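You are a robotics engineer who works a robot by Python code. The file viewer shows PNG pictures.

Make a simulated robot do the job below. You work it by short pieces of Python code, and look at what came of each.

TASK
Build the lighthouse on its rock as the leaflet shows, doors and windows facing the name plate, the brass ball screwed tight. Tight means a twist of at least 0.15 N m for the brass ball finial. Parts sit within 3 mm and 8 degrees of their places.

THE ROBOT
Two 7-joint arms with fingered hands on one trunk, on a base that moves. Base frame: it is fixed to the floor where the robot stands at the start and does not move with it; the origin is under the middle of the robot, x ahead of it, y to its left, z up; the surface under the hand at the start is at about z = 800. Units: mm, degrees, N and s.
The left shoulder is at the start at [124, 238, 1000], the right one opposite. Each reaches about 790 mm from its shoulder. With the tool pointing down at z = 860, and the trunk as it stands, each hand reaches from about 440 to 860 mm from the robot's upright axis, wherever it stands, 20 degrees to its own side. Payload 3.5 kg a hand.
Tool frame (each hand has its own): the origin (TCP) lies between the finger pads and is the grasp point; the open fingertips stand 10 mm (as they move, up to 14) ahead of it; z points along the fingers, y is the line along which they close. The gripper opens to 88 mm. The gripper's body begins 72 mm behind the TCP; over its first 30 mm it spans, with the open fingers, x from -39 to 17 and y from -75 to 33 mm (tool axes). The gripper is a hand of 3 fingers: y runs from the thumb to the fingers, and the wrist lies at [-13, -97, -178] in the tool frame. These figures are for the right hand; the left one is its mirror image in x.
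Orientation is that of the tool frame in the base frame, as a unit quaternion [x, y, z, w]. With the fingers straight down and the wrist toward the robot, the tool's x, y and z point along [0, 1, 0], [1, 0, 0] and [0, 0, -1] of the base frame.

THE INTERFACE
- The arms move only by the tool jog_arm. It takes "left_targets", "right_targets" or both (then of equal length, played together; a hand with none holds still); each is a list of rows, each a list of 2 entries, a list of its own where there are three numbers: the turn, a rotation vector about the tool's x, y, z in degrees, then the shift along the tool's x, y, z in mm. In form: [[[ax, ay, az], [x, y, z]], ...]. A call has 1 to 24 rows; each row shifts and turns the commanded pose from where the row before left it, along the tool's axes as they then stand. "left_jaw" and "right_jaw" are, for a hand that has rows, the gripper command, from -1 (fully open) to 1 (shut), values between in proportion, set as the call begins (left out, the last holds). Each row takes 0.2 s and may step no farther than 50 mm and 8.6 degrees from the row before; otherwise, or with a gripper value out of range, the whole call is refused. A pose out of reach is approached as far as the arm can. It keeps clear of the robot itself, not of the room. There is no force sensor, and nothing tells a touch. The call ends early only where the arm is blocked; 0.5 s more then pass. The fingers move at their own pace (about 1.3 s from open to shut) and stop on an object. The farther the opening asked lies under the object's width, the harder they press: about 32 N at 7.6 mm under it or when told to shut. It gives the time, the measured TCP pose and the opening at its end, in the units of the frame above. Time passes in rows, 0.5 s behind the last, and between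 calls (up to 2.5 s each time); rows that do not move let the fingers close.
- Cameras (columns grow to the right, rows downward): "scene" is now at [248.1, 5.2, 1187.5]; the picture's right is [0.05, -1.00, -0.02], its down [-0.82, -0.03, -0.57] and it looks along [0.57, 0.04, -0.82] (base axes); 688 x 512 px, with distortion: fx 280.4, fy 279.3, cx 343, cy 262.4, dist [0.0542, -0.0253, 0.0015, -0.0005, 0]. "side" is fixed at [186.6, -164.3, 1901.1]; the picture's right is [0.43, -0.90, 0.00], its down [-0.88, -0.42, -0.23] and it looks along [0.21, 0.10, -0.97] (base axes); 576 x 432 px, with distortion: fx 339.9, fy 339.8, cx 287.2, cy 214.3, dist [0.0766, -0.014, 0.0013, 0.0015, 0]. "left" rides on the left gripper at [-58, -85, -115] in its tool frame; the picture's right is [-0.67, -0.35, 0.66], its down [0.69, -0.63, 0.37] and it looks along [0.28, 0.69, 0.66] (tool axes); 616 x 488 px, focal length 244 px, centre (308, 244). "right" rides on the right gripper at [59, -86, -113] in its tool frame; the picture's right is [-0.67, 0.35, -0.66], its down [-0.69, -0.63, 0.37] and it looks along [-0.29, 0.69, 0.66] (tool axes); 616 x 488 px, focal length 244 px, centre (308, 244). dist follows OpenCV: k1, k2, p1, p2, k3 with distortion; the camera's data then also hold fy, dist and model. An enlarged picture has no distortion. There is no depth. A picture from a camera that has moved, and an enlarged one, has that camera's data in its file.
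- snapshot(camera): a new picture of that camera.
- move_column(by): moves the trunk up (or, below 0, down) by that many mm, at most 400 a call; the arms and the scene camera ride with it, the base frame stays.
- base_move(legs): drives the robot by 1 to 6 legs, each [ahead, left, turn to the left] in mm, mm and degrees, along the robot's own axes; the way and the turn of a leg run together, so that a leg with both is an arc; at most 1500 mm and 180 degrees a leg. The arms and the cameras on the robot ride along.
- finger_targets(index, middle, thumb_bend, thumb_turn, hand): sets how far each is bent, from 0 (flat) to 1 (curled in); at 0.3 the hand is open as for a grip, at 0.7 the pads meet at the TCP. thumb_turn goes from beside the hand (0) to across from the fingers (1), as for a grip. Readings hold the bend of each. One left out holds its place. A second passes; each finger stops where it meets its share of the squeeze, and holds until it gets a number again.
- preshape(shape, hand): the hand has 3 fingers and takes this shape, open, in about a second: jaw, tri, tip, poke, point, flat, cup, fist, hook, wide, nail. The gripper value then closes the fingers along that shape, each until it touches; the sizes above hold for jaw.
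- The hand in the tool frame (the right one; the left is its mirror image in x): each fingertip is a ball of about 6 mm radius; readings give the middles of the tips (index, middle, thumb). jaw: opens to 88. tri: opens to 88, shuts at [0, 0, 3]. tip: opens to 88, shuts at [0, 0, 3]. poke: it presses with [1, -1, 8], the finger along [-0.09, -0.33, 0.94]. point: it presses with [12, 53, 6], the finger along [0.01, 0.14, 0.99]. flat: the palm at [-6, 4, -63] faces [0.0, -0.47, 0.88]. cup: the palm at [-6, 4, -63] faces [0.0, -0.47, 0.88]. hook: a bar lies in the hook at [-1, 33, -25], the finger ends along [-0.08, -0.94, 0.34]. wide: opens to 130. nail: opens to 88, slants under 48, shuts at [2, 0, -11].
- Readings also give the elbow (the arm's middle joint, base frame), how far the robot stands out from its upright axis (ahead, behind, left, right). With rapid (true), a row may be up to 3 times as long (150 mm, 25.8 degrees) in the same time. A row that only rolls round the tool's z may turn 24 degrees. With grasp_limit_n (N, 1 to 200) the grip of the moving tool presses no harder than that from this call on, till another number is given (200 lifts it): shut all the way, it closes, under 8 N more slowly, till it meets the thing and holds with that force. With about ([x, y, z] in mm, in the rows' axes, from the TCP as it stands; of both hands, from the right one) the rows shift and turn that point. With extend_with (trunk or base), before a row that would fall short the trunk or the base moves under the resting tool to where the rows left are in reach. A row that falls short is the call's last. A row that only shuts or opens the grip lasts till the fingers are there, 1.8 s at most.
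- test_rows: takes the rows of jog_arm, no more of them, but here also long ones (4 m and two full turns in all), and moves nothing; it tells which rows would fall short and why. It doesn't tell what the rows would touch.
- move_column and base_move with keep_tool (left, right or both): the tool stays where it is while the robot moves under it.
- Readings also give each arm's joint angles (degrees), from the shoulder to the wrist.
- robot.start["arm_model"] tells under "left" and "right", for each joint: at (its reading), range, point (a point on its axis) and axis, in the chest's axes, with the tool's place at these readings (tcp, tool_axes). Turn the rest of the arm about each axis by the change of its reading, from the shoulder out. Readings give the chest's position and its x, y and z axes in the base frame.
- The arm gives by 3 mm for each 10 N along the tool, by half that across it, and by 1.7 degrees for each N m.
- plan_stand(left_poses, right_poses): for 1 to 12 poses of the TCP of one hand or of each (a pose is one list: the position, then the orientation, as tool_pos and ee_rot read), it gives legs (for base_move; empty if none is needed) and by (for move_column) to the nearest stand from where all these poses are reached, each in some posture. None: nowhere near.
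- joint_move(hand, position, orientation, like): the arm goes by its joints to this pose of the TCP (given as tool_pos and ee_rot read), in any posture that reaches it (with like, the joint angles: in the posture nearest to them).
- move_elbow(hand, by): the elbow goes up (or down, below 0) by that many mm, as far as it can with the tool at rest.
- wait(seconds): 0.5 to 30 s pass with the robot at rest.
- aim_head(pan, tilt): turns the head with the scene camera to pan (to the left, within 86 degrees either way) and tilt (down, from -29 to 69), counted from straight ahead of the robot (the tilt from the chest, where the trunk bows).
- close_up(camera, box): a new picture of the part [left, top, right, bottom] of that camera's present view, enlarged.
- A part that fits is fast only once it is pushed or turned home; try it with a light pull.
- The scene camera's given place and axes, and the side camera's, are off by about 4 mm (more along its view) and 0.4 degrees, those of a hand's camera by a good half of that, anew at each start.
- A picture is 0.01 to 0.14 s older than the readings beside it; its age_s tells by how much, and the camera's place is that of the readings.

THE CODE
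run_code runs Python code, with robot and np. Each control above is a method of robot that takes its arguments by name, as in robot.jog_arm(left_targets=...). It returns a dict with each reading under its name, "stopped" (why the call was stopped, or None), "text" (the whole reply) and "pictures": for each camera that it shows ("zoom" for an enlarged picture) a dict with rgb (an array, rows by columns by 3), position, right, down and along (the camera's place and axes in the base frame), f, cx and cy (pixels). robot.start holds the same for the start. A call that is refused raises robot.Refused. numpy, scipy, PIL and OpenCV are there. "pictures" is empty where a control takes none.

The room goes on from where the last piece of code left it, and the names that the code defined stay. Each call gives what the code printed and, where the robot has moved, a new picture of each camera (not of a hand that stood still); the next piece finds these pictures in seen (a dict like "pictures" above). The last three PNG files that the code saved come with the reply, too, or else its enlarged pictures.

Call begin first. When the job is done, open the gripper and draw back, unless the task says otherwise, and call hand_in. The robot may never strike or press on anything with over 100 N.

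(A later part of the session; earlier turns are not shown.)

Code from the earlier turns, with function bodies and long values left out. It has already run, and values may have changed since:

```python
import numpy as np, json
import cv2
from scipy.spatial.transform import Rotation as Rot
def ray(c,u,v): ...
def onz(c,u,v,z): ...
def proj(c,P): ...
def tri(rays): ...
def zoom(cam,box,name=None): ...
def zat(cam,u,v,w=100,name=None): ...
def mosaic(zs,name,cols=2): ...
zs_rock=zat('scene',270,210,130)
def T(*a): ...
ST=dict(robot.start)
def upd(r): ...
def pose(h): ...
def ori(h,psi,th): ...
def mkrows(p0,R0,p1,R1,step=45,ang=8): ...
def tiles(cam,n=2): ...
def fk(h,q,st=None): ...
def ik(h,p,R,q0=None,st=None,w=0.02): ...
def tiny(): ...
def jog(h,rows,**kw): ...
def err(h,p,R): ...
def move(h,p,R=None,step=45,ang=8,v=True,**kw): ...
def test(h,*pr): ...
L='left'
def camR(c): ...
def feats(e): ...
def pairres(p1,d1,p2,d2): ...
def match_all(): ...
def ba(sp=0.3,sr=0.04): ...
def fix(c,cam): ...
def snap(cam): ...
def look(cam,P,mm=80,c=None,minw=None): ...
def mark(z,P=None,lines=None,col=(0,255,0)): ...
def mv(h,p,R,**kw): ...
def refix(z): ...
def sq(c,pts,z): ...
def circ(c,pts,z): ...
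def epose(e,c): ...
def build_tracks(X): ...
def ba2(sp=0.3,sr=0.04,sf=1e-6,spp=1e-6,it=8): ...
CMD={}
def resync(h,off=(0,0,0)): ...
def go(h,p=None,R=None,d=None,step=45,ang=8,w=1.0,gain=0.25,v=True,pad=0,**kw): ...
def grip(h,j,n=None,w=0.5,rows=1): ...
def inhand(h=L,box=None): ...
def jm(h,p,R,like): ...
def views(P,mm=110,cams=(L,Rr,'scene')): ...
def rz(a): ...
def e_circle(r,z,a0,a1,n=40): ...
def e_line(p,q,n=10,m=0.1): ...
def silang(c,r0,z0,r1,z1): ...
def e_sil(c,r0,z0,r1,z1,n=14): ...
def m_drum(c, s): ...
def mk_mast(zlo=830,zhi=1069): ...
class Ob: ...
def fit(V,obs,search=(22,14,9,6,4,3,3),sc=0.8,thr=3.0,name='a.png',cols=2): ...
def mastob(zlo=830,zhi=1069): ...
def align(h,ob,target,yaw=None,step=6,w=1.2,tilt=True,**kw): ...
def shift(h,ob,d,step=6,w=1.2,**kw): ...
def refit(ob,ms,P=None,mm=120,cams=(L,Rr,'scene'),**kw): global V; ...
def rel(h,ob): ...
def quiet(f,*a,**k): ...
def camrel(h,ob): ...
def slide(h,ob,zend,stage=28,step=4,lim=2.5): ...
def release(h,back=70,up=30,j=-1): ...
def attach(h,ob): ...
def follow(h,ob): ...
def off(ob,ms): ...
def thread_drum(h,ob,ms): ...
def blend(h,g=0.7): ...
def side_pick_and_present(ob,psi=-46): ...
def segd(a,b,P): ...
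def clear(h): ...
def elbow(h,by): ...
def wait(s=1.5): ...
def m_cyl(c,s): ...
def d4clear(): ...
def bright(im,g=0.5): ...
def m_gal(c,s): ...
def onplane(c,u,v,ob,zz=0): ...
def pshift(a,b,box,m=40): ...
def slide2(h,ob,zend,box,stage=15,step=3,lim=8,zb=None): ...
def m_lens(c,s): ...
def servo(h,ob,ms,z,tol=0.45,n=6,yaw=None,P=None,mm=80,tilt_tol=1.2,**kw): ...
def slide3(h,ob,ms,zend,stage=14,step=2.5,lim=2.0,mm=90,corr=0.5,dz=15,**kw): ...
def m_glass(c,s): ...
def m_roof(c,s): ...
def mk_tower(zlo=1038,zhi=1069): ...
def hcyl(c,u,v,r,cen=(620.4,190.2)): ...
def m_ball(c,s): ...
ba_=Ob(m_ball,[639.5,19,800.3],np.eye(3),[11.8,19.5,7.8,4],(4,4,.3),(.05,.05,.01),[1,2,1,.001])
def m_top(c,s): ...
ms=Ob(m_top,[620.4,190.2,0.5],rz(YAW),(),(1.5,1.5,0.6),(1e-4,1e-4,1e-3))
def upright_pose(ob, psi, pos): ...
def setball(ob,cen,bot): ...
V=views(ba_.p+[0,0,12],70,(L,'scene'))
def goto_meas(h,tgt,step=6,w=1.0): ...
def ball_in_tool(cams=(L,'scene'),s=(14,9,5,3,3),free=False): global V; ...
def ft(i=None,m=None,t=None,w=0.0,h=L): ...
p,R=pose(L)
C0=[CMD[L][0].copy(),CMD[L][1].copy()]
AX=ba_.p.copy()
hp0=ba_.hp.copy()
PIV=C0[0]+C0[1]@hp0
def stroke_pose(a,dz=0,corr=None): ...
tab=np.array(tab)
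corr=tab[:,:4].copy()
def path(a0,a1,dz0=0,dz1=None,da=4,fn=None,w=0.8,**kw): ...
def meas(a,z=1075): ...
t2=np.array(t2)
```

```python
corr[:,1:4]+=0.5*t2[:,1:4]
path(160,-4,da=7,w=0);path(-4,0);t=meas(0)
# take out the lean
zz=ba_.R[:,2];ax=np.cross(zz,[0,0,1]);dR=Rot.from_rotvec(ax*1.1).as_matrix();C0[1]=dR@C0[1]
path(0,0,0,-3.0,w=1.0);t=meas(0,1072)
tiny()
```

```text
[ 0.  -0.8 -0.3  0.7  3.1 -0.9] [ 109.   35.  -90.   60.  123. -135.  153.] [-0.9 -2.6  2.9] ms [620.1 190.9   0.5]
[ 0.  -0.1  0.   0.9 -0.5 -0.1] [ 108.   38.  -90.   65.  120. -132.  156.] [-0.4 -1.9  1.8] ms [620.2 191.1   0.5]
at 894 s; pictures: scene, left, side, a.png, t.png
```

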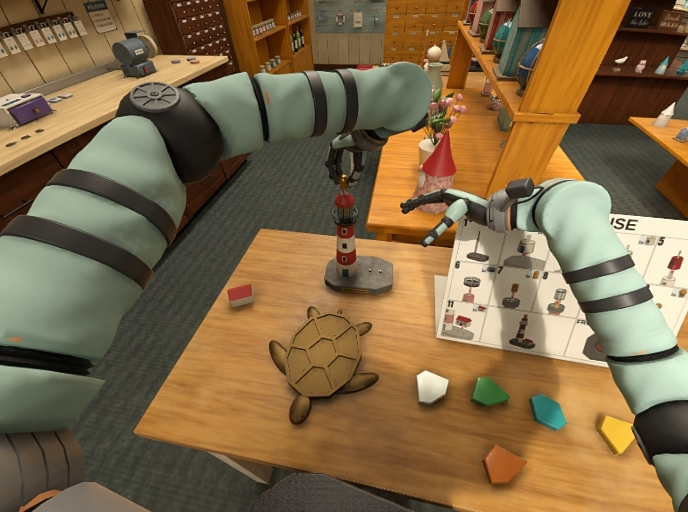

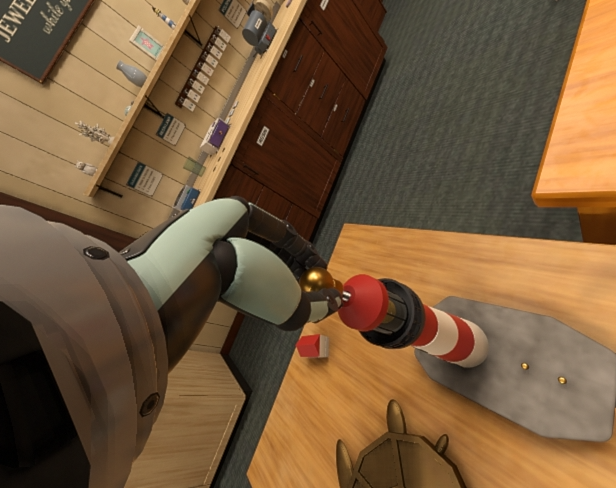

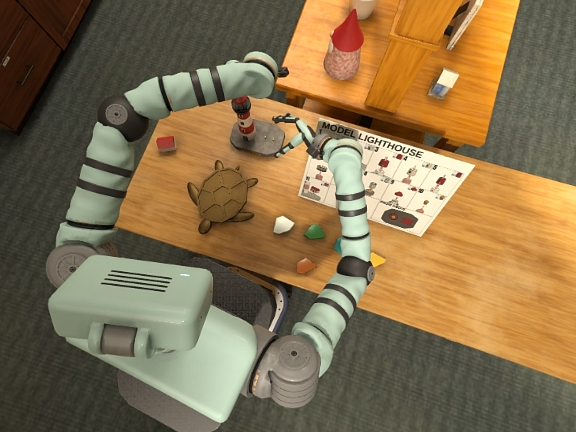

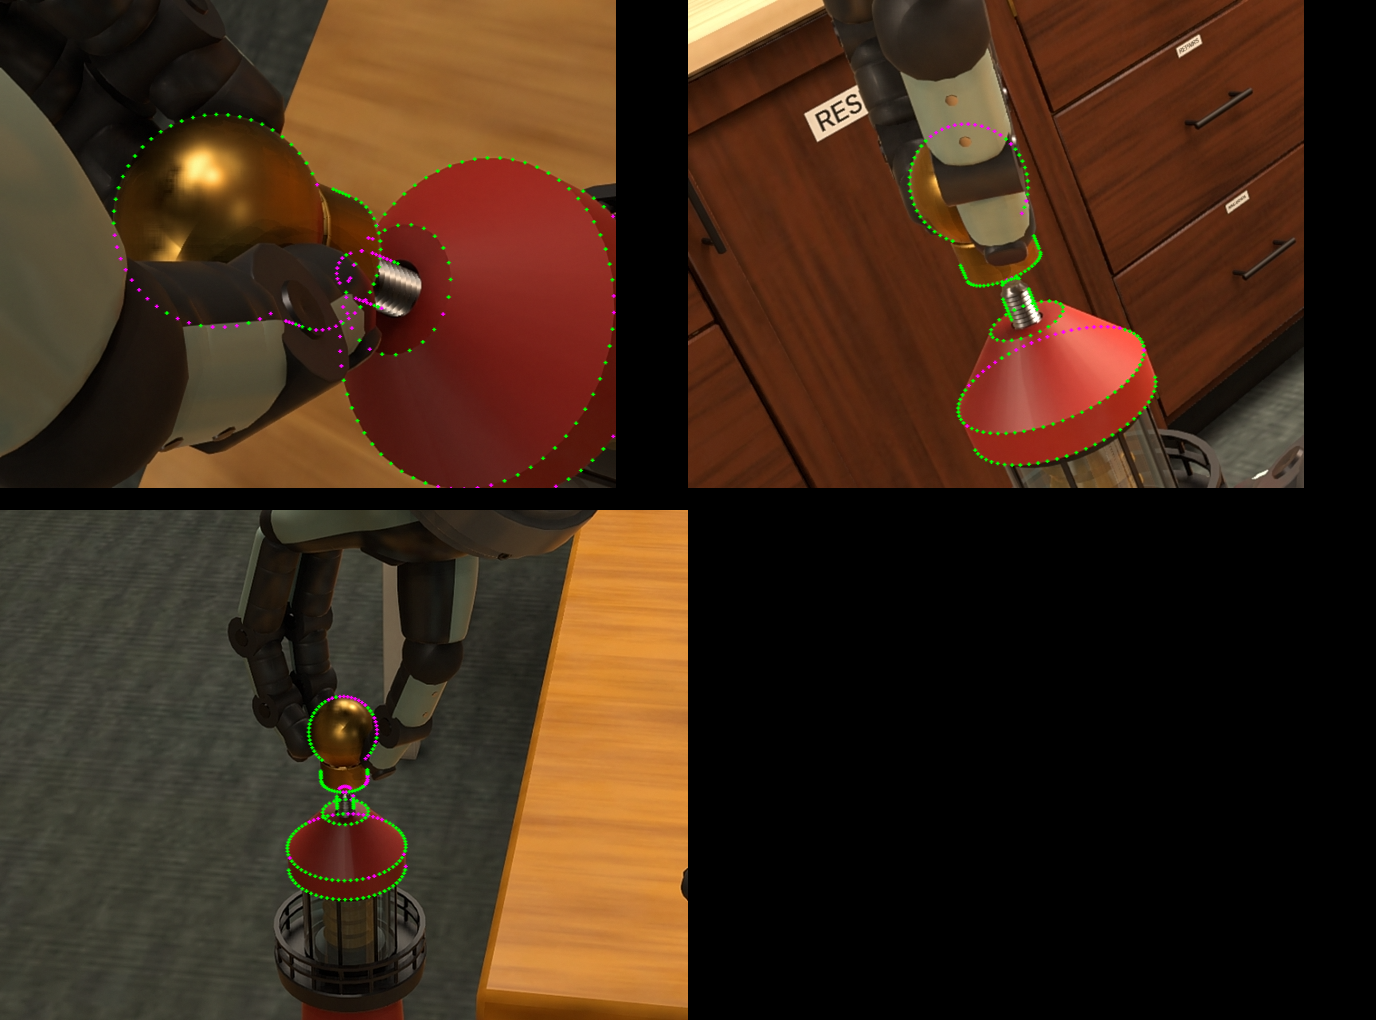

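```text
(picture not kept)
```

```python
def meas2(a,z=0):
    follow(L,ba_);quiet(refit,ba_,ms,P=[621,190,1074],mm=60,search=(14,9,6,3,3),thr=2)
    p,R=pose(L);attach(L,ba_)
    print('a',a,'dz',z,'ball-mast',(ba_.p-ms.p).round(1),'tilt',ba_.tilt().round(1),'in tool',(R.T@(ba_.p+ba_.R[:,2]*17.9-p)).round(1),'err',(p-CMD[L][0]).round(1),'ms',ms.p.round(1),'w',ST['left_gripper_width'])
DZ=-3.0
for dz in (-5.5,-7,-8.5,-10):
    path(0,0,DZ,dz,w=0.8);DZ=dz;meas2(0,dz)
tiny()
```

```text
a 0 dz -5.5 ball-mast [   0.2   -0.1 1070.4] tilt [-0.4  0. ] in tool [ 1.5  2.7 -1.6] err [-0. -1.  2.] ms [620.3 191.2   0.6] w 11.8
a 0 dz -7 ball-mast [  -0.6    0.3 1069.1] tilt [-0.4 -0. ] in tool [2.4 3.9 0.4] err [-0.2 -2.5  4. ] ms [620.6 191.1   0.6] w 11.8
a 0 dz -8.5 ball-mast [  -0.7    0.  1067.3] tilt [-1.7  0.7] in tool [ 2.5  1.9 -0.7] err [-0.  -0.7  2.4] ms [620.3 191.    0.2] w 11.3
a 0 dz -10 ball-mast [  -0.4    0.  1065.4] tilt [-1.3  0.3] in tool [ 2.1  1.9 -1.5] err [-0.2 -0.6  1.2] ms [620.1 191.    0.1] w 11.3
at 900 s; pictures: scene, left, side, a.png, t.png
```

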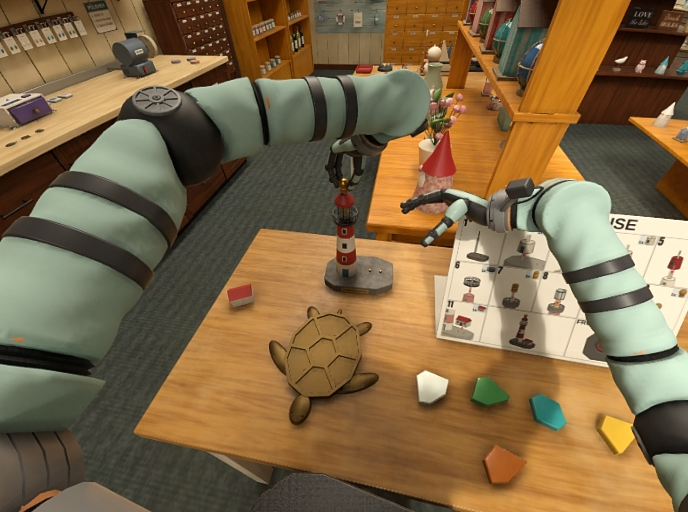

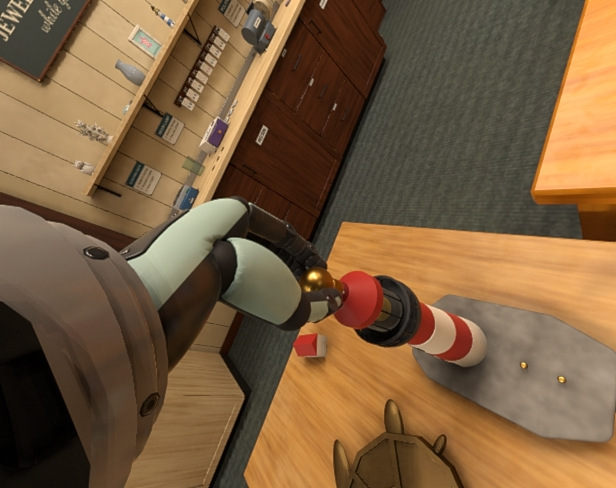

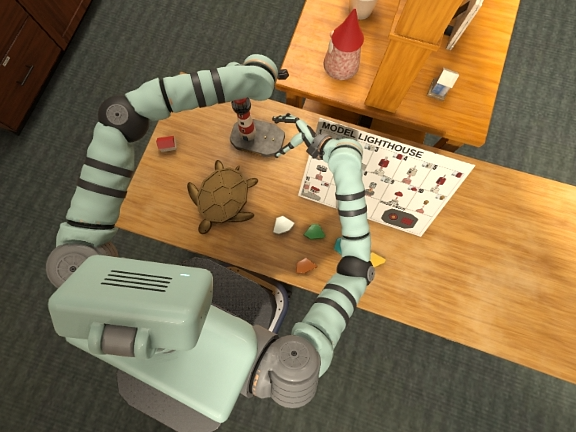

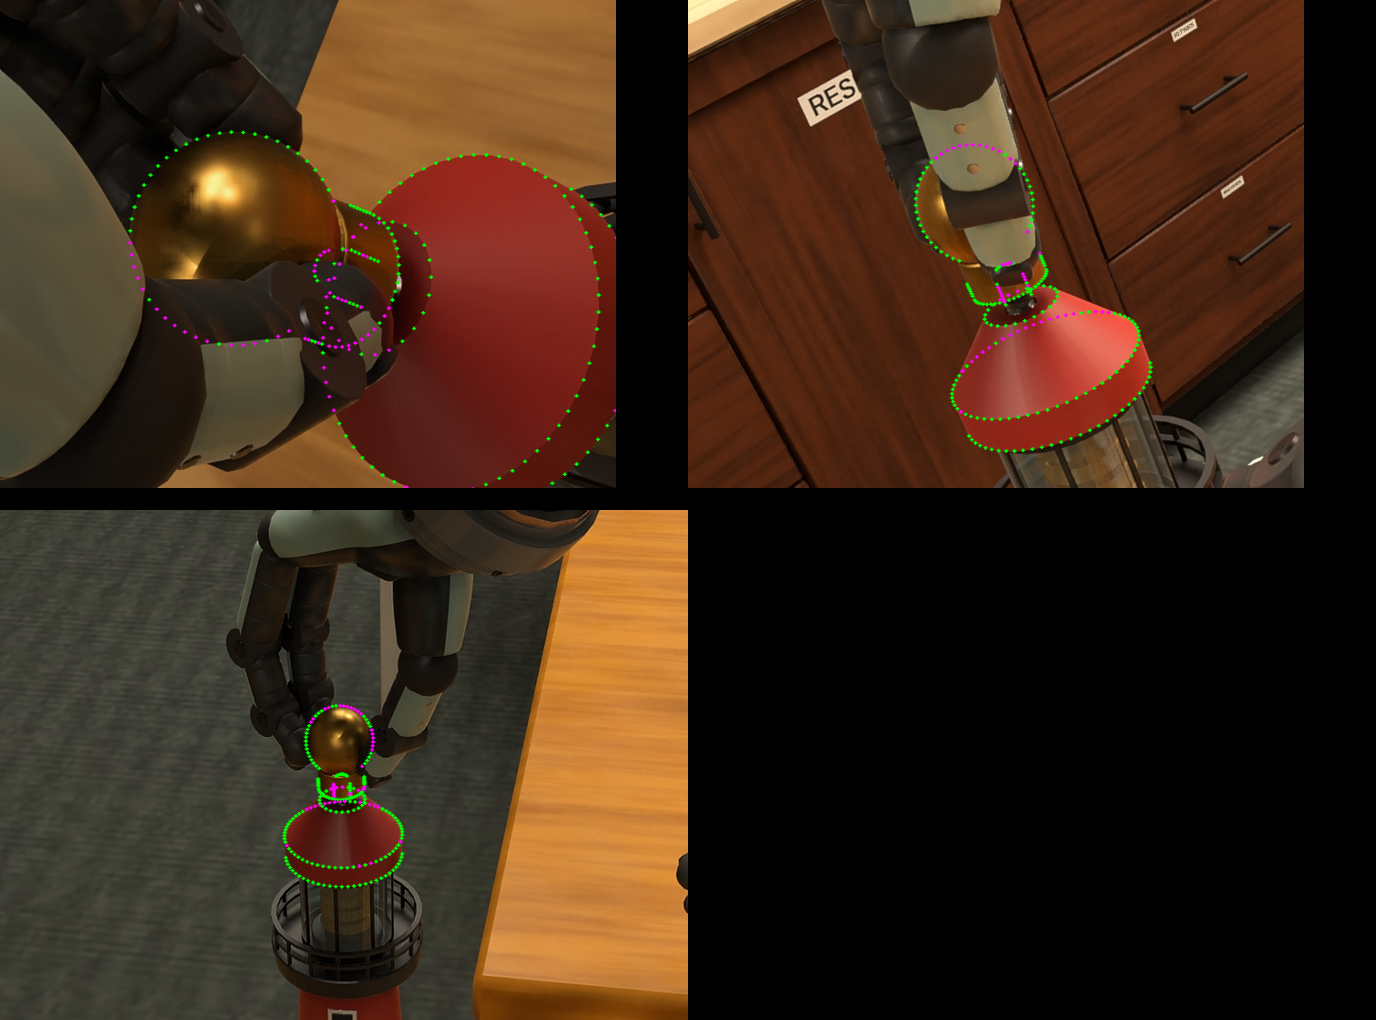

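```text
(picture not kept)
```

```python
def m_top2(c,s): return [(p+[0,0,1038.0],t) for p,t in m_roof(c,[21,8.1,8,22.15,3.45])[:-1]]
ms.model=m_top2
Z=[inhand(L)]
for dz in (-11.2,-12.4,-13.6):
    path(0,0,DZ,dz,w=0.8);DZ=dz;meas2(0,dz);Z.append(inhand(L))
mosaic(Z,'b.png');tiny()
```

```text
a 0 dz -11.2 ball-mast [  -0.2   -0.4 1064.7] tilt [-2.9  0.8] in tool [ 2.8  3.6 -0.6] err [-0.6 -2.7  2.5] ms [620.  191.1   0.3] w 11.3
a 0 dz -12.4 ball-mast [  -0.3   -0.6 1063.2] tilt [0.1 0.4] in tool [ 1.9  1.7 -0.6] err [ 0.5 -1.4  2.3] ms [620.4 190.6   0.1] w 11.9
a 0 dz -13.6 ball-mast [  -0.3   -0.6 1063.2] tilt [0.  0.3] in tool [ 1.7  1.7 -1. ] err [ 0.3 -1.4  3. ] ms [620.4 190.5   0. ] w 11.9
at 903 s; pictures: scene, side, a.png, b.png, t.png
```

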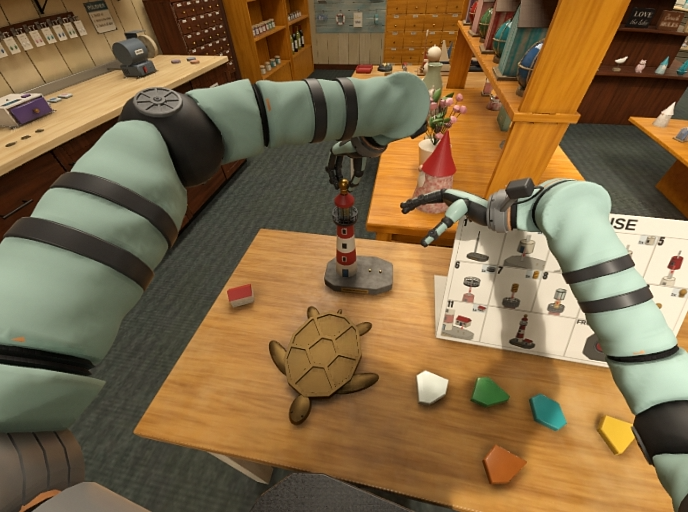

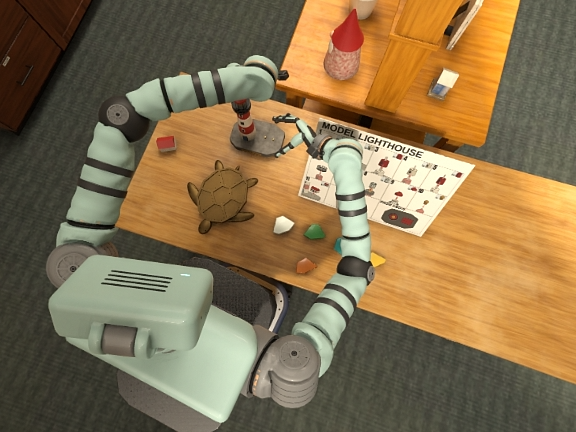

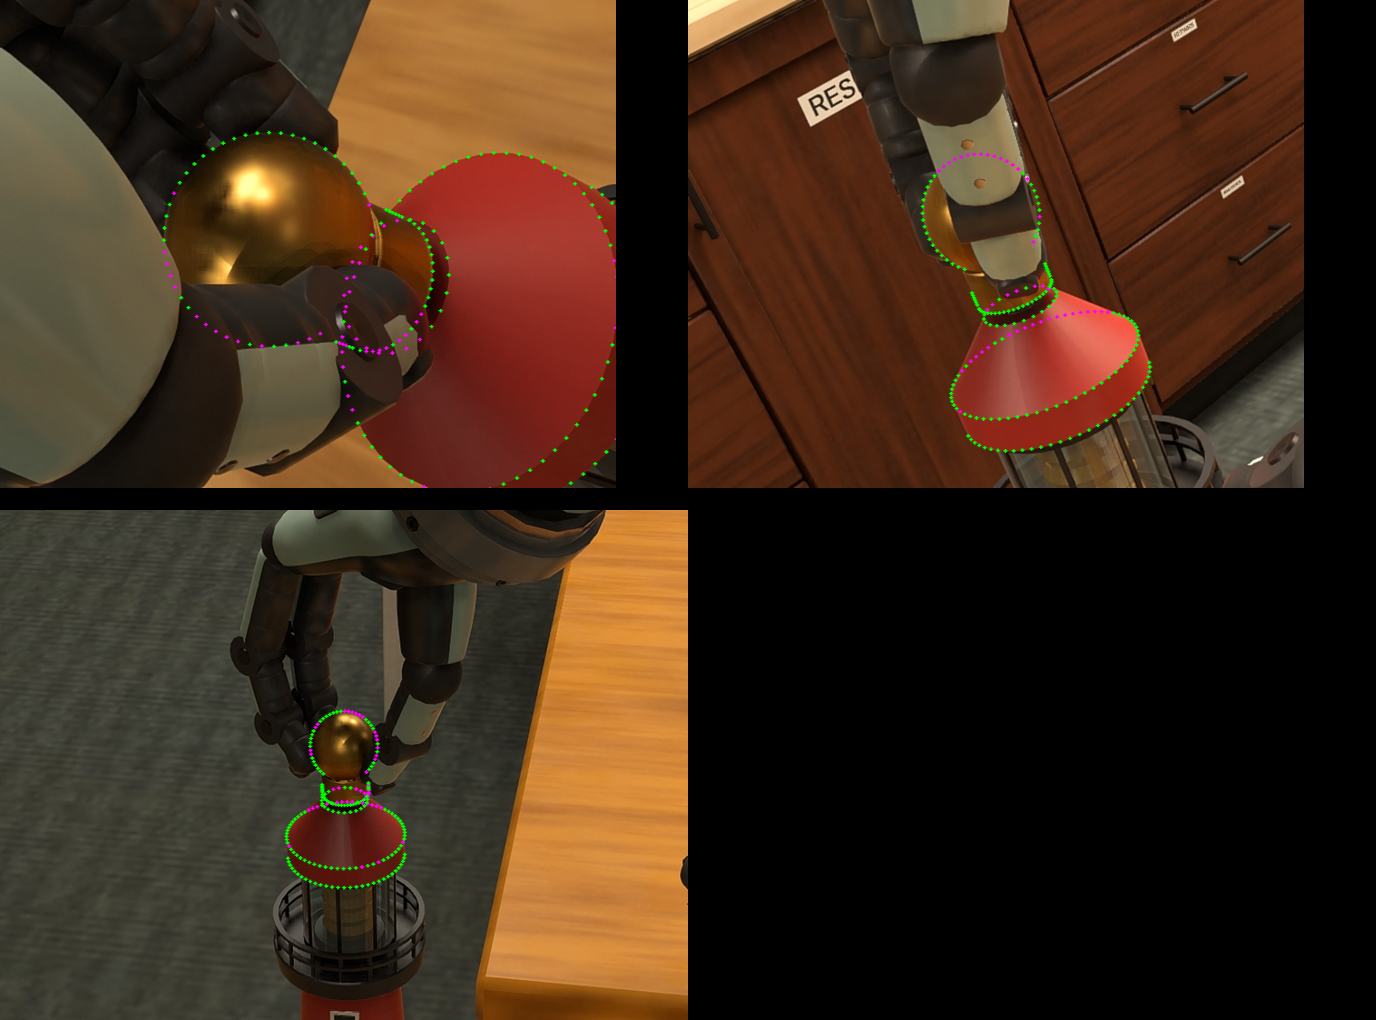

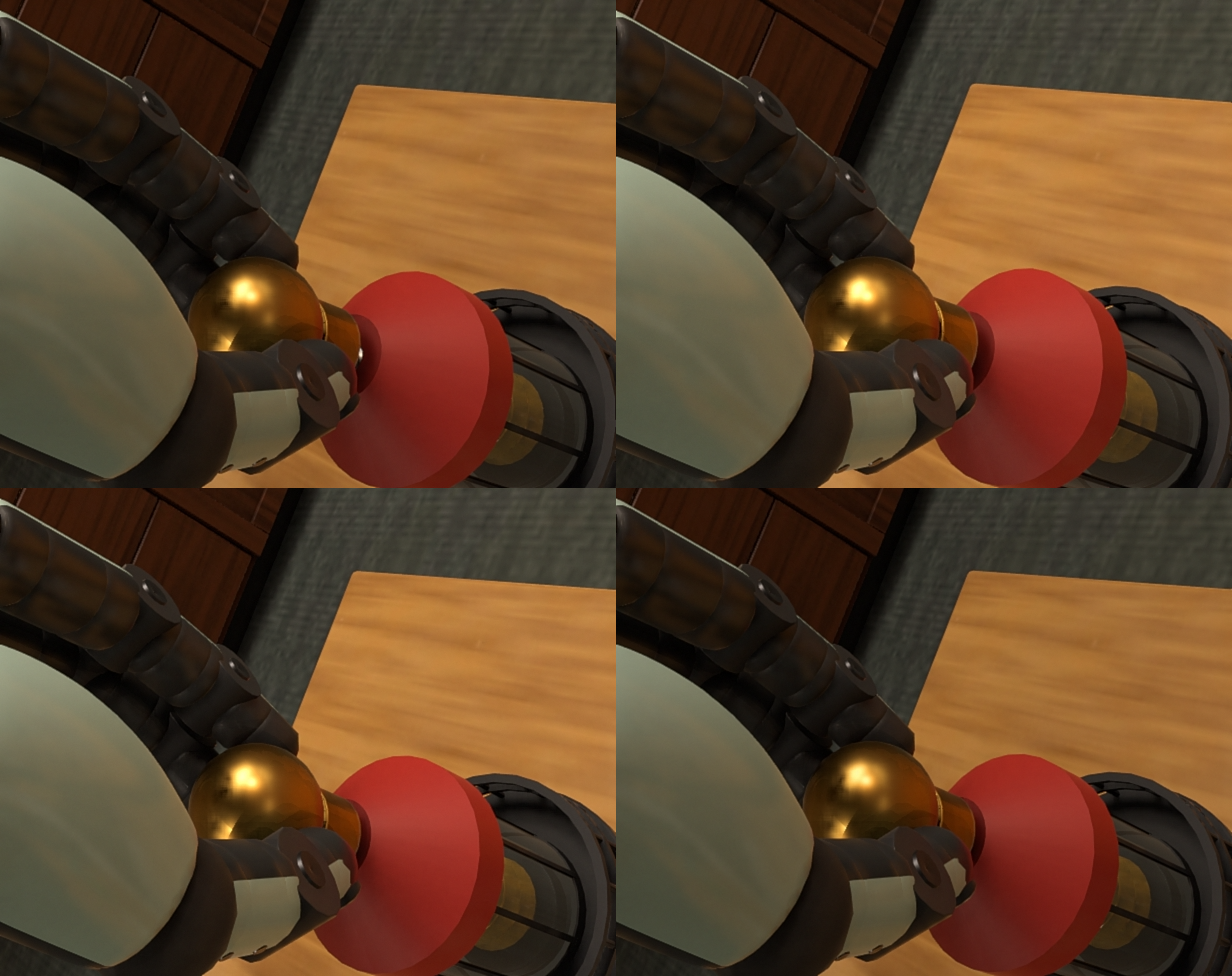

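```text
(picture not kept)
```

```python
ba_.pr[:6]=[2,2,2,2,2,0.01]
for a in (40,80,120,160):
    path(a-40,a,DZ,DZ-0.05,w=0.6);DZ-=0.05;meas2(a,DZ)
print(ST['left_fingertips']);tiny()
```

```text
a 40 dz -13.65 ball-mast [  -0.    -0.1 1060.2] tilt [-1.1  0.2] in tool [ 0.4  1.9 -0.6] err [-0.7  0.2  1.1] ms [620.6 191.2   0.2] w 11.2
a 80 dz -13.700000000000001 ball-mast [  -0.    -0.1 1060.2] tilt [-0.4 -0.1] in tool [ 0.4  1.2 -1.2] err [0.2 0.  1.2] ms [620.3 191.    0.8] w 11.3
a 120 dz -13.750000000000002 ball-mast [  -0.    -0.  1060.1] tilt [0.  0.1] in tool [ 0.5  1.4 -1.6] err [-0.9 -1.1  0.6] ms [620.  190.4   0.9] w 11.3
a 160 dz -13.800000000000002 ball-mast [  -0.3   -0.6 1062.9] tilt [0. 0.] in tool [ 0.4  0.1 -2.7] err [-0.9 -2.7  2.4] ms [620.4 191.4   0.8] w 14.1
[[-5.4, 13.2, 3.3], [9.6, 9.9, 2.9], [1.5, -16.3, 1.8]]
at 915 s; pictures: scene, left, side, a.png, t.png
```

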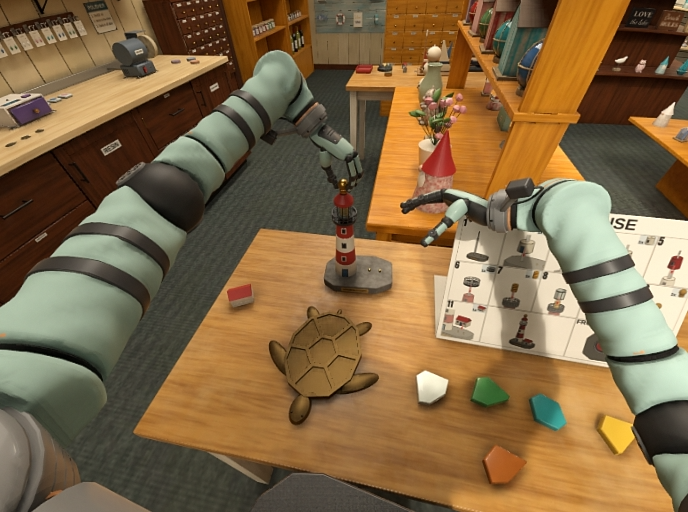

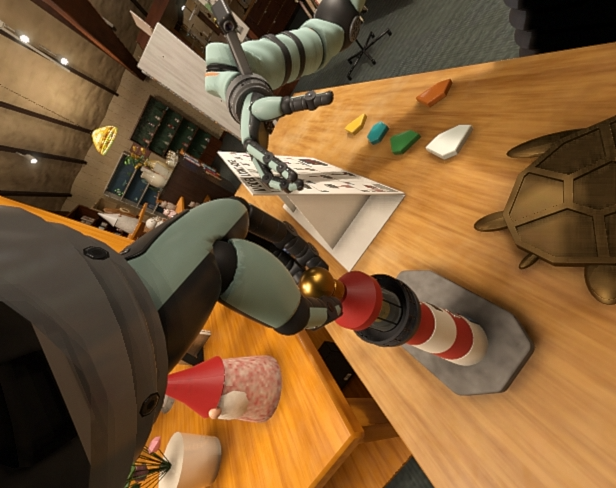

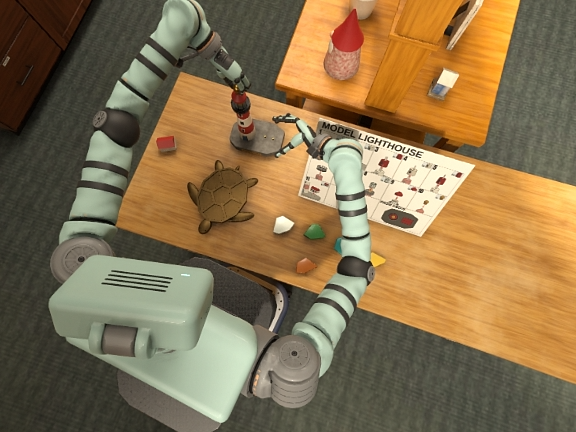

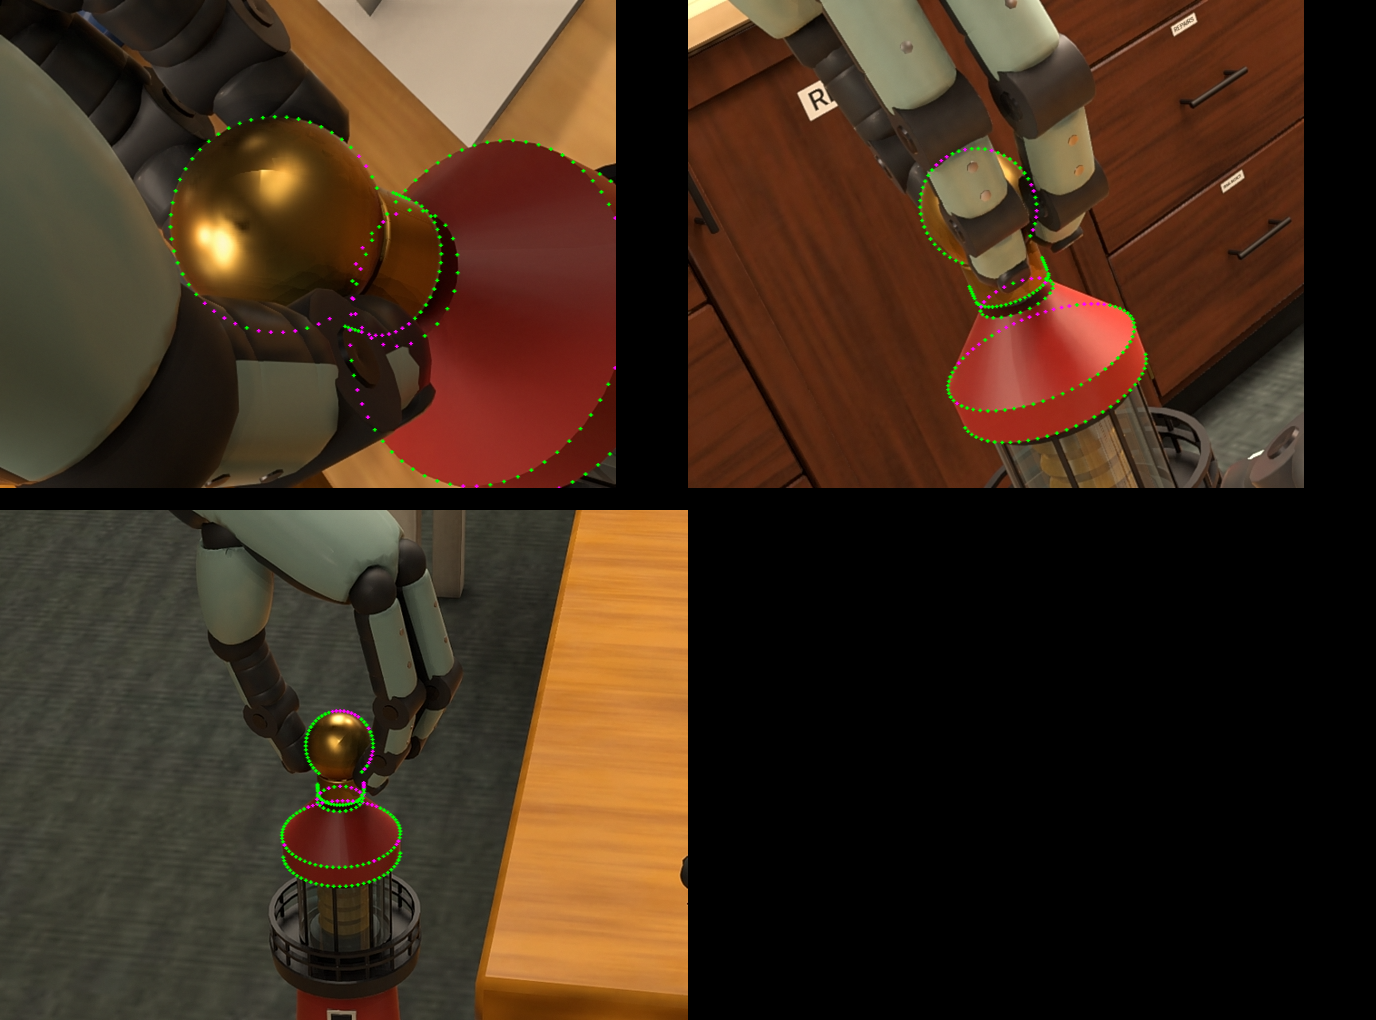

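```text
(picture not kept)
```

```python
path(160,160,DZ,DZ+1.2,w=0.3);DZ+=1.2
grip(L,0.15,w=0.4)
WANT=np.array([1.5,-1.0,2.5]);corr2=corr.copy()
def sp2(a,dz):
    R=ori(L,-25-a,90);c=PIV-np.array([np.interp(a,corr2[:,0],corr2[:,k]) for k in (1,2,3)])+[0,0,17.9+dz]
    return c-R@WANT,R
DZ=-12.4
quiet(go,L,*sp2(160,DZ),step=2,ang=3,w=0.8,gain=0)
def meas3(a,mm=60):
    global V
    V=views([621,190,1074],mm);quiet(fit,V,[ba_,ms],search=(9,6,3,3),thr=2)
    p,R=pose(L);c=R.T@(ba_.p+ba_.R[:,2]*17.9-p)
    print('a',a,'ball-mast',(ba_.p-ms.p).round(2),'tilt',ba_.tilt().round(1),'in tool',c.round(1),'err',(p-CMD[L][0]).round(1),'ms',ms.p.round(1),'w',ST['left_gripper_width'],np.round(ST['left_joint angles']));return c
meas3(160)
for a in (120,80,40,0):
    path(a+40,a,DZ,fn=sp2,da=7);meas3(a)
tiny()
```

```text
grip 37.8 [[-5.0, 24.9, 3.3], [8.1, 25.6, 3.0], [-0.1, -24.7, 1.7]] [621.1, 192.2, 1079.8]
a 160 ball-mast [  -0.36   -0.57 1062.89] tilt [ 0.2 -0.1] in tool [-1.5 -4.1  2.5] err [ 1.  -1.6  2.5] ms [620.8 192.1   0.8] w 37.3 [  90.   38.  -44.   34.  146. -122.  -34.]
a 120 ball-mast [  -0.27   -0.53 1062.81] tilt [0. 0.] in tool [ 1.2 -5.3  2.5] err [-0.3 -2.5  2.5] ms [620.6 191.8   0.8] w 37.3 [ 81.  53. -47.  70. 120. -87.   2.]
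a 80 ball-mast [  -0.3    -0.52 1062.89] tilt [-0.1 -0.3] in tool [ 2.4 -3.9  2.9] err [ 0.5 -1.6  3.1] ms [621.1 192.2   0.7] w 37.3 [ 85.  58. -58.  86.  96. -82.  56.]
a 40 ball-mast [  -0.25   -0.52 1062.89] tilt [-0. -0.] in tool [ 1.9 -1.8  2.2] err [-0.3 -1.2  2.3] ms [621.  192.4   0.6] w 37.3 [  96.   54.  -72.   86.   95. -104.  110.]
a 0 ball-mast [  -0.24   -0.49 1062.89] tilt [-0.2 -0.2] in tool [ 1.2 -1.8  2.9] err [ 0.2 -0.8  2.7] ms [621.  192.3   0.8] w 37.3 [ 106.   41.  -87.   68.  118. -126.  154.]
at 931 s; pictures: scene, left, side, a.png, t.png
```

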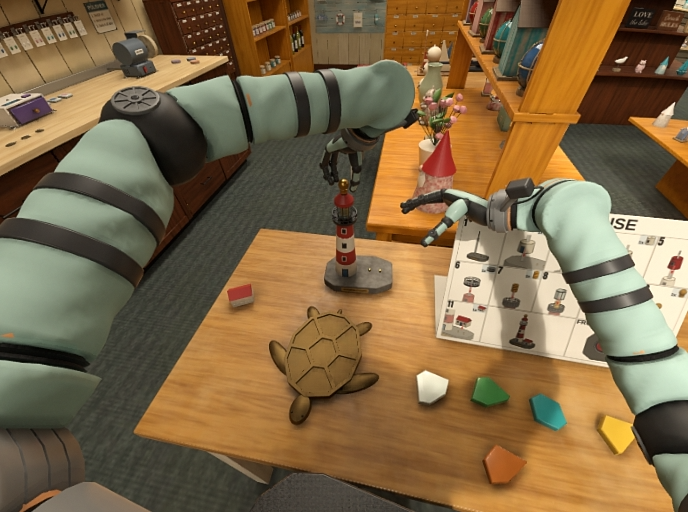

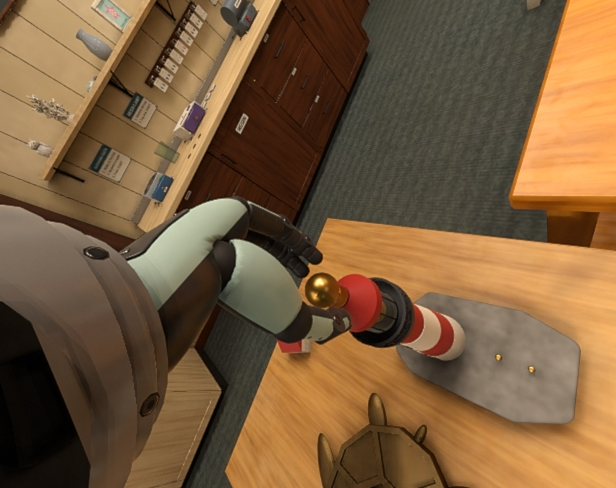

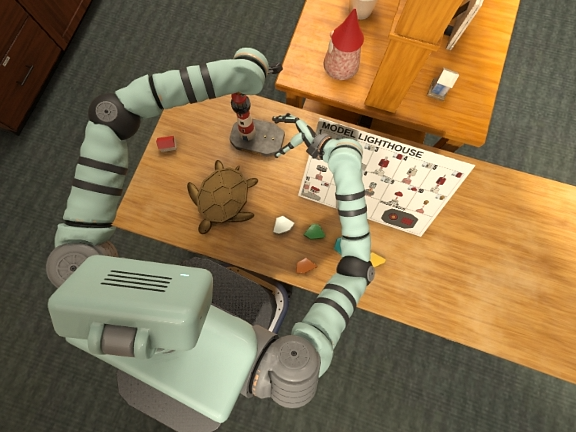

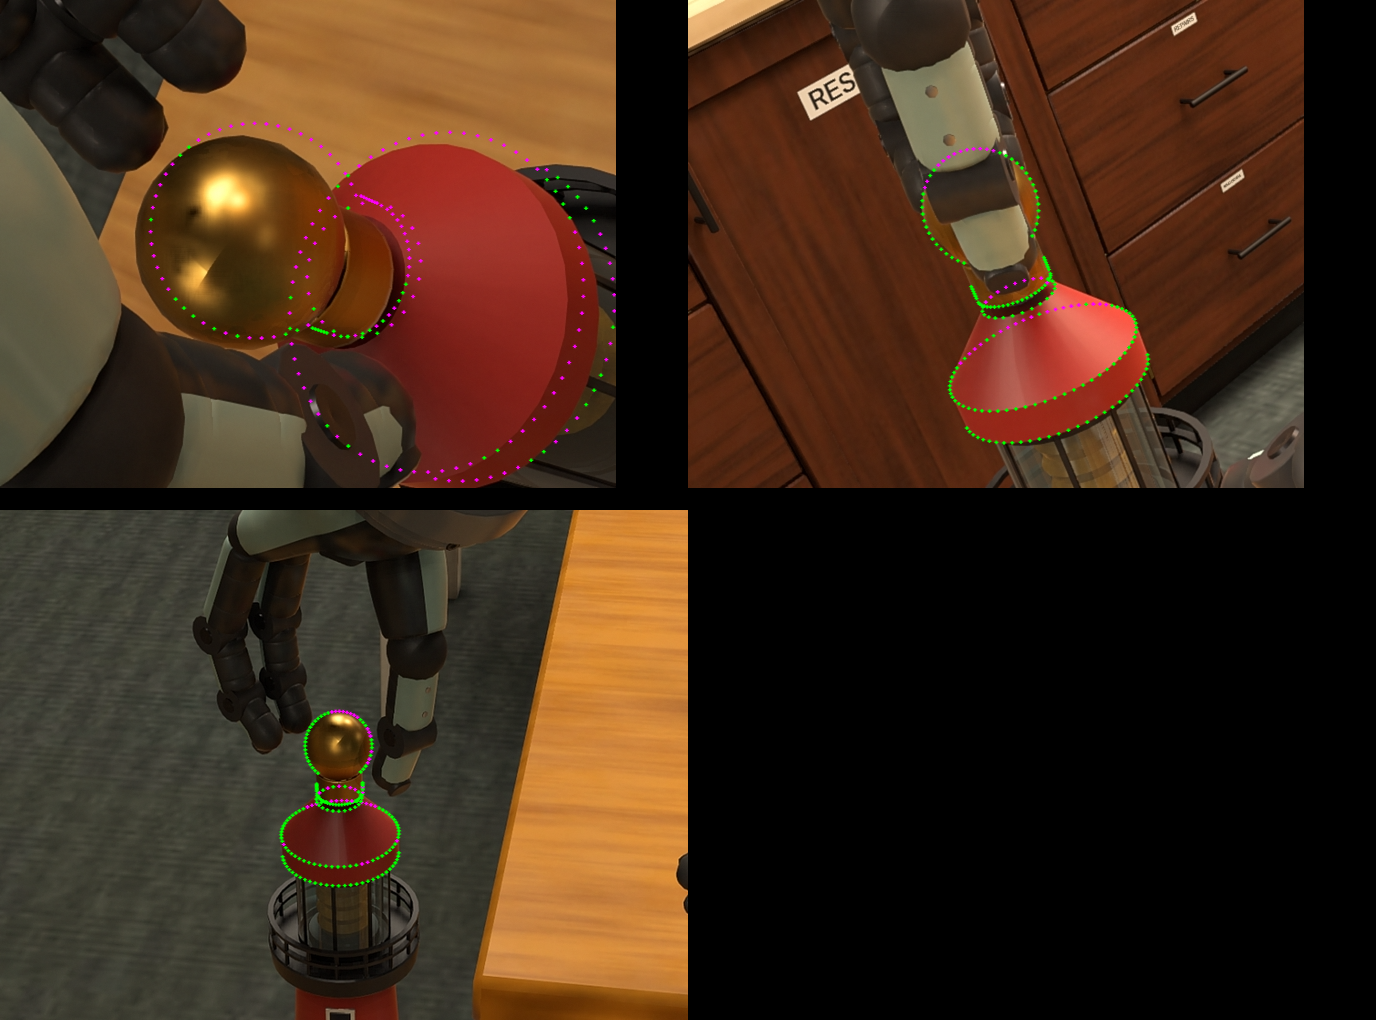

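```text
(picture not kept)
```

```python
def m_both(c,s):
    E=m_top2(c,());o=np.array([s[0],s[1],s[2]])
    return E+[(p+o,t) for p,t in m_ball(c-o,[11.25,17.9,7.95,4])]
def intool(name='a.png'):
    global V
    V=views([*ms.p[:2],1074],60)
    quiet(fit,V[1:],[ba_,ms],search=(9,6,3,3),thr=2,name=None)
    b=Ob(m_both,ms.p,np.eye(3),ba_.p-ms.p,sp=(2,2,1.0),sr=(.01,.01,.01))
    quiet(fit,V[:1],[b],search=(30,22,14,9,6,3,3),thr=2,sc=0.01,name=name)
    p,R=pose(L);c=R.T@(b.p+b.shape+[0,0,17.9]-p);return c
c=intool();print(c,ba_.p-ms.p,ms.p)
z=look('scene',[628,150,820],200);z2=look('side',[628,150,820],200);mosaic([z,z2],'b.png');tiny()
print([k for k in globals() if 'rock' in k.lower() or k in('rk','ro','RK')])
```

```text
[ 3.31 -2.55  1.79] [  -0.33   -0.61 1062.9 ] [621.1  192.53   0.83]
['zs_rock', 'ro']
at 931 s; pictures: a.png, b.png, t.png
```

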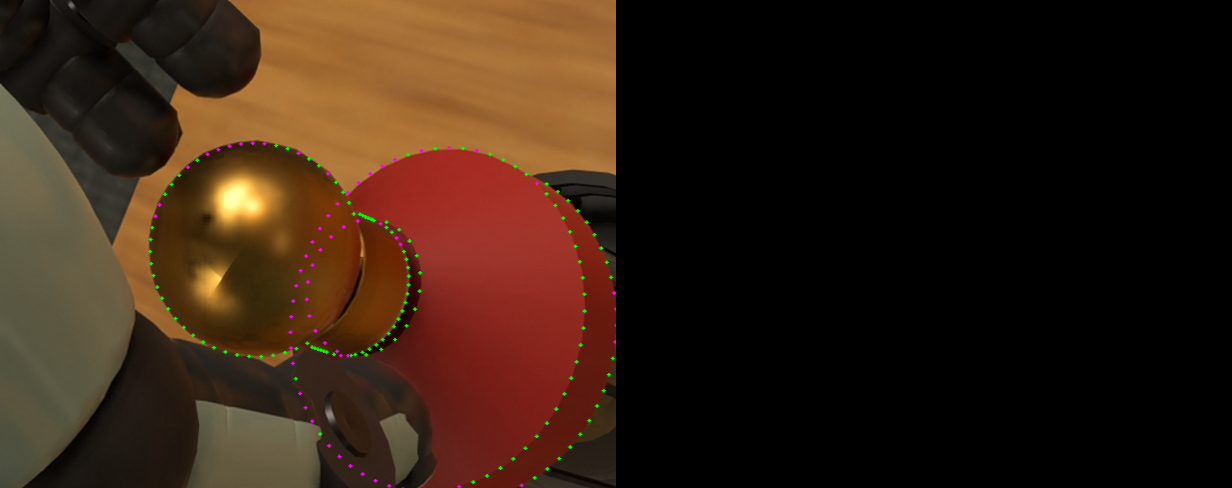

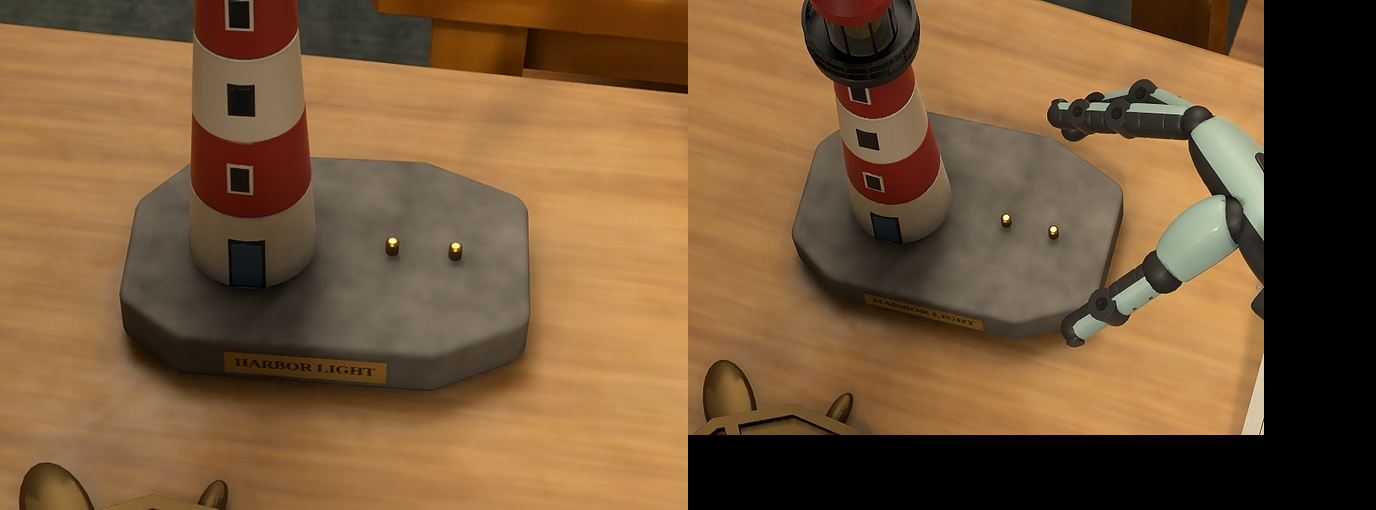

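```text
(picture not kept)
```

```python
s0=robot.start['pictures']['side']['rgb'];s1=snap('side')['rgb']
x0,y0,x1,y1=222,112,292,166
A=[cv2.resize(s[y0:y1,x0:x1],None,fx=9,fy=9,interpolation=cv2.INTER_CUBIC) for s in (s0,s1)]
mosaic(A,'a.png')
def pegs(z,guess=((631.5,128),(636.3,100.5))):
    out=[]
    for g in guess:
        u,v=proj(z,np.array([*g,833.]));im=z['rgb'].astype(float);r=int(0.04*im.shape[1])
        sub=im[int(v)-r:int(v)+r,int(u)-r:int(u)+r];w=np.clip(sub[...,0]+sub[...,1]-380,0,None)
        yy,xx=np.mgrid[:2*r,:2*r];out.append(onz(z,int(u)-r+(w*xx).sum()/w.sum()+.5,int(v)-r+(w*yy).sum()/w.sum()+.5,833))
    return np.array(out)
print(pegs(z),pegs(z2));PEG_REF=pegs(z2);SIDE_REF=z2
print(type(zs_rock),len(zs_rock));tiny()
```

```text
[[631.61 130.38 833.  ]
 [636.83 102.95 833.  ]] [[629.69 132.66 833.  ]
 [634.77 105.15 833.  ]]
<class 'dict'> 9
at 931 s; pictures: a.png, t.png
```

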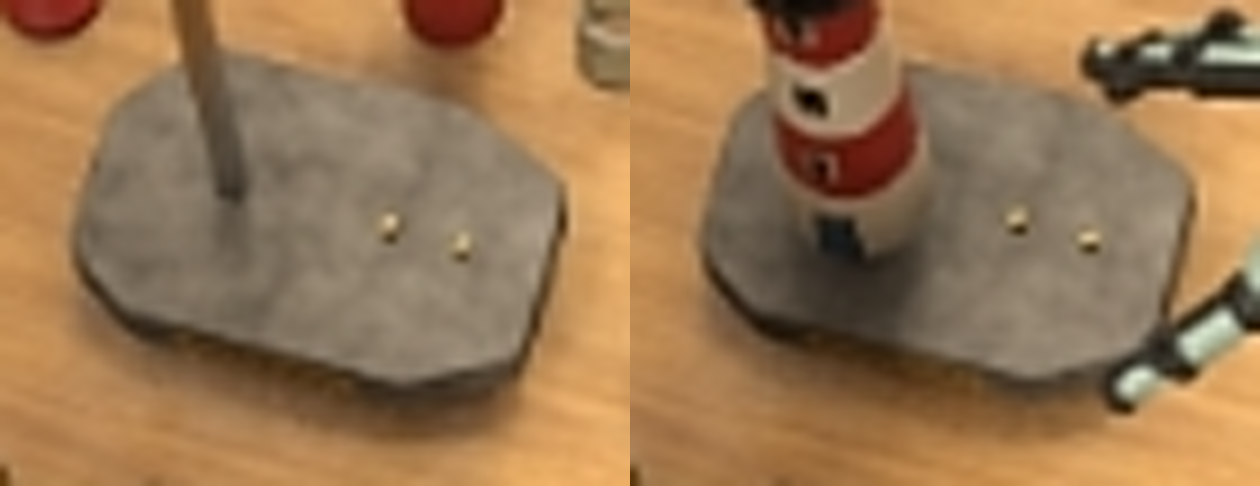

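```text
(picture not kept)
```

```python
A_=[0,32,64,96,128,160]
def calib(a,k=1.0):
    c=intool(None);R=CMD[L][1];d=R@(c-WANT)   # the hand must move by d
    print('a',a,'in tool',c.round(1),'d',d.round(1),'ball',(ba_.p-ms.p).round(2),'ms',ms.p.round(1));return d
path(0,-4,DZ,fn=sp2,w=0);path(-4,0,DZ,fn=sp2)
D=[calib(0)]
for a in A_[1:]:
    path(a-32,a,DZ,fn=sp2,da=5);D.append(calib(a))
D=np.array(D);corr2[:,1:4]-=D;tiny()
```

```text
a 0 in tool [ 2.8 -2.5  2.1] d [-1.8 -0.8  0.4] ball [  -0.26   -0.5  1062.89] ms [621.1 192.5   0.9]
a 32 in tool [ 0.2 -2.1 -0.2] d [-0.2 -1.6  2.7] ball [  -0.37   -0.72 1062.97] ms [621.1 192.6   0.9]
a 64 in tool [ 1.2 -1.2  1.3] d [-0.2 -0.3  1.2] ball [  -0.2    -0.3  1062.85] ms [621.  192.5   0.9]
a 96 in tool [ 1.8 -3.3  0.2] d [-1.8  1.4  2.3] ball [  -0.31   -0.55 1062.93] ms [621.1 192.5   0.9]
a 128 in tool [-0.9 -3.6  2. ] d [-3.3  1.2  0.5] ball [  -0.35   -0.64 1062.95] ms [621.1 192.6   0.9]
a 160 in tool [-0.8 -3.9  2.5] d [-2.1  3.1  0. ] ball [  -0.36   -0.6  1062.94] ms [621.1 192.6   0.9]
at 946 s; pictures: scene, left, side, t.png
```

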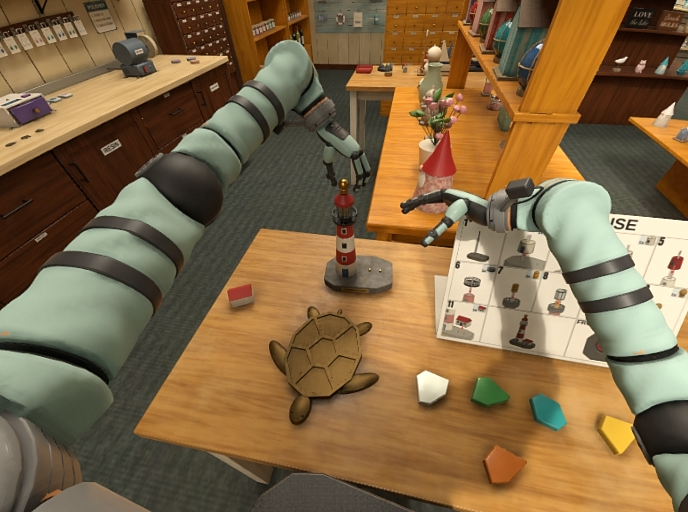

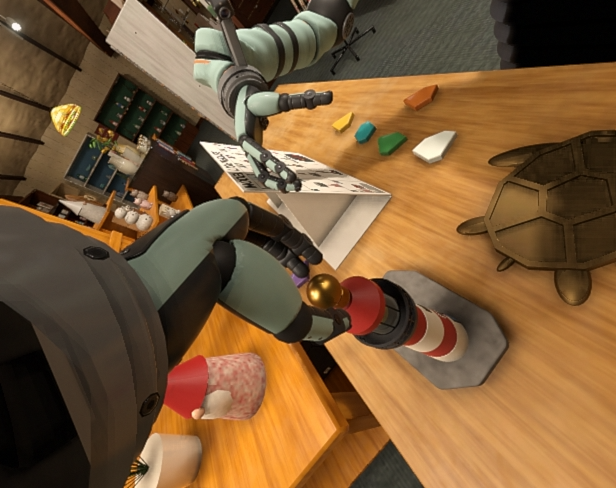

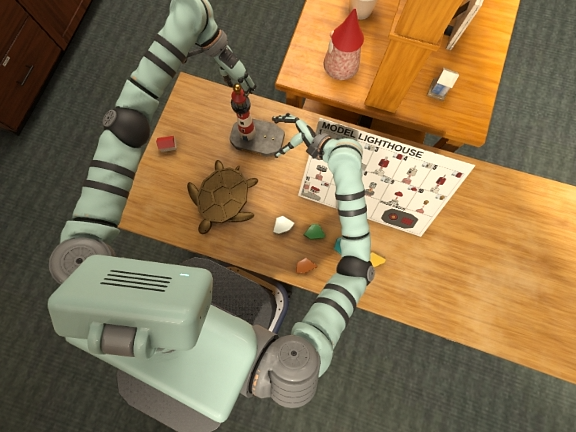

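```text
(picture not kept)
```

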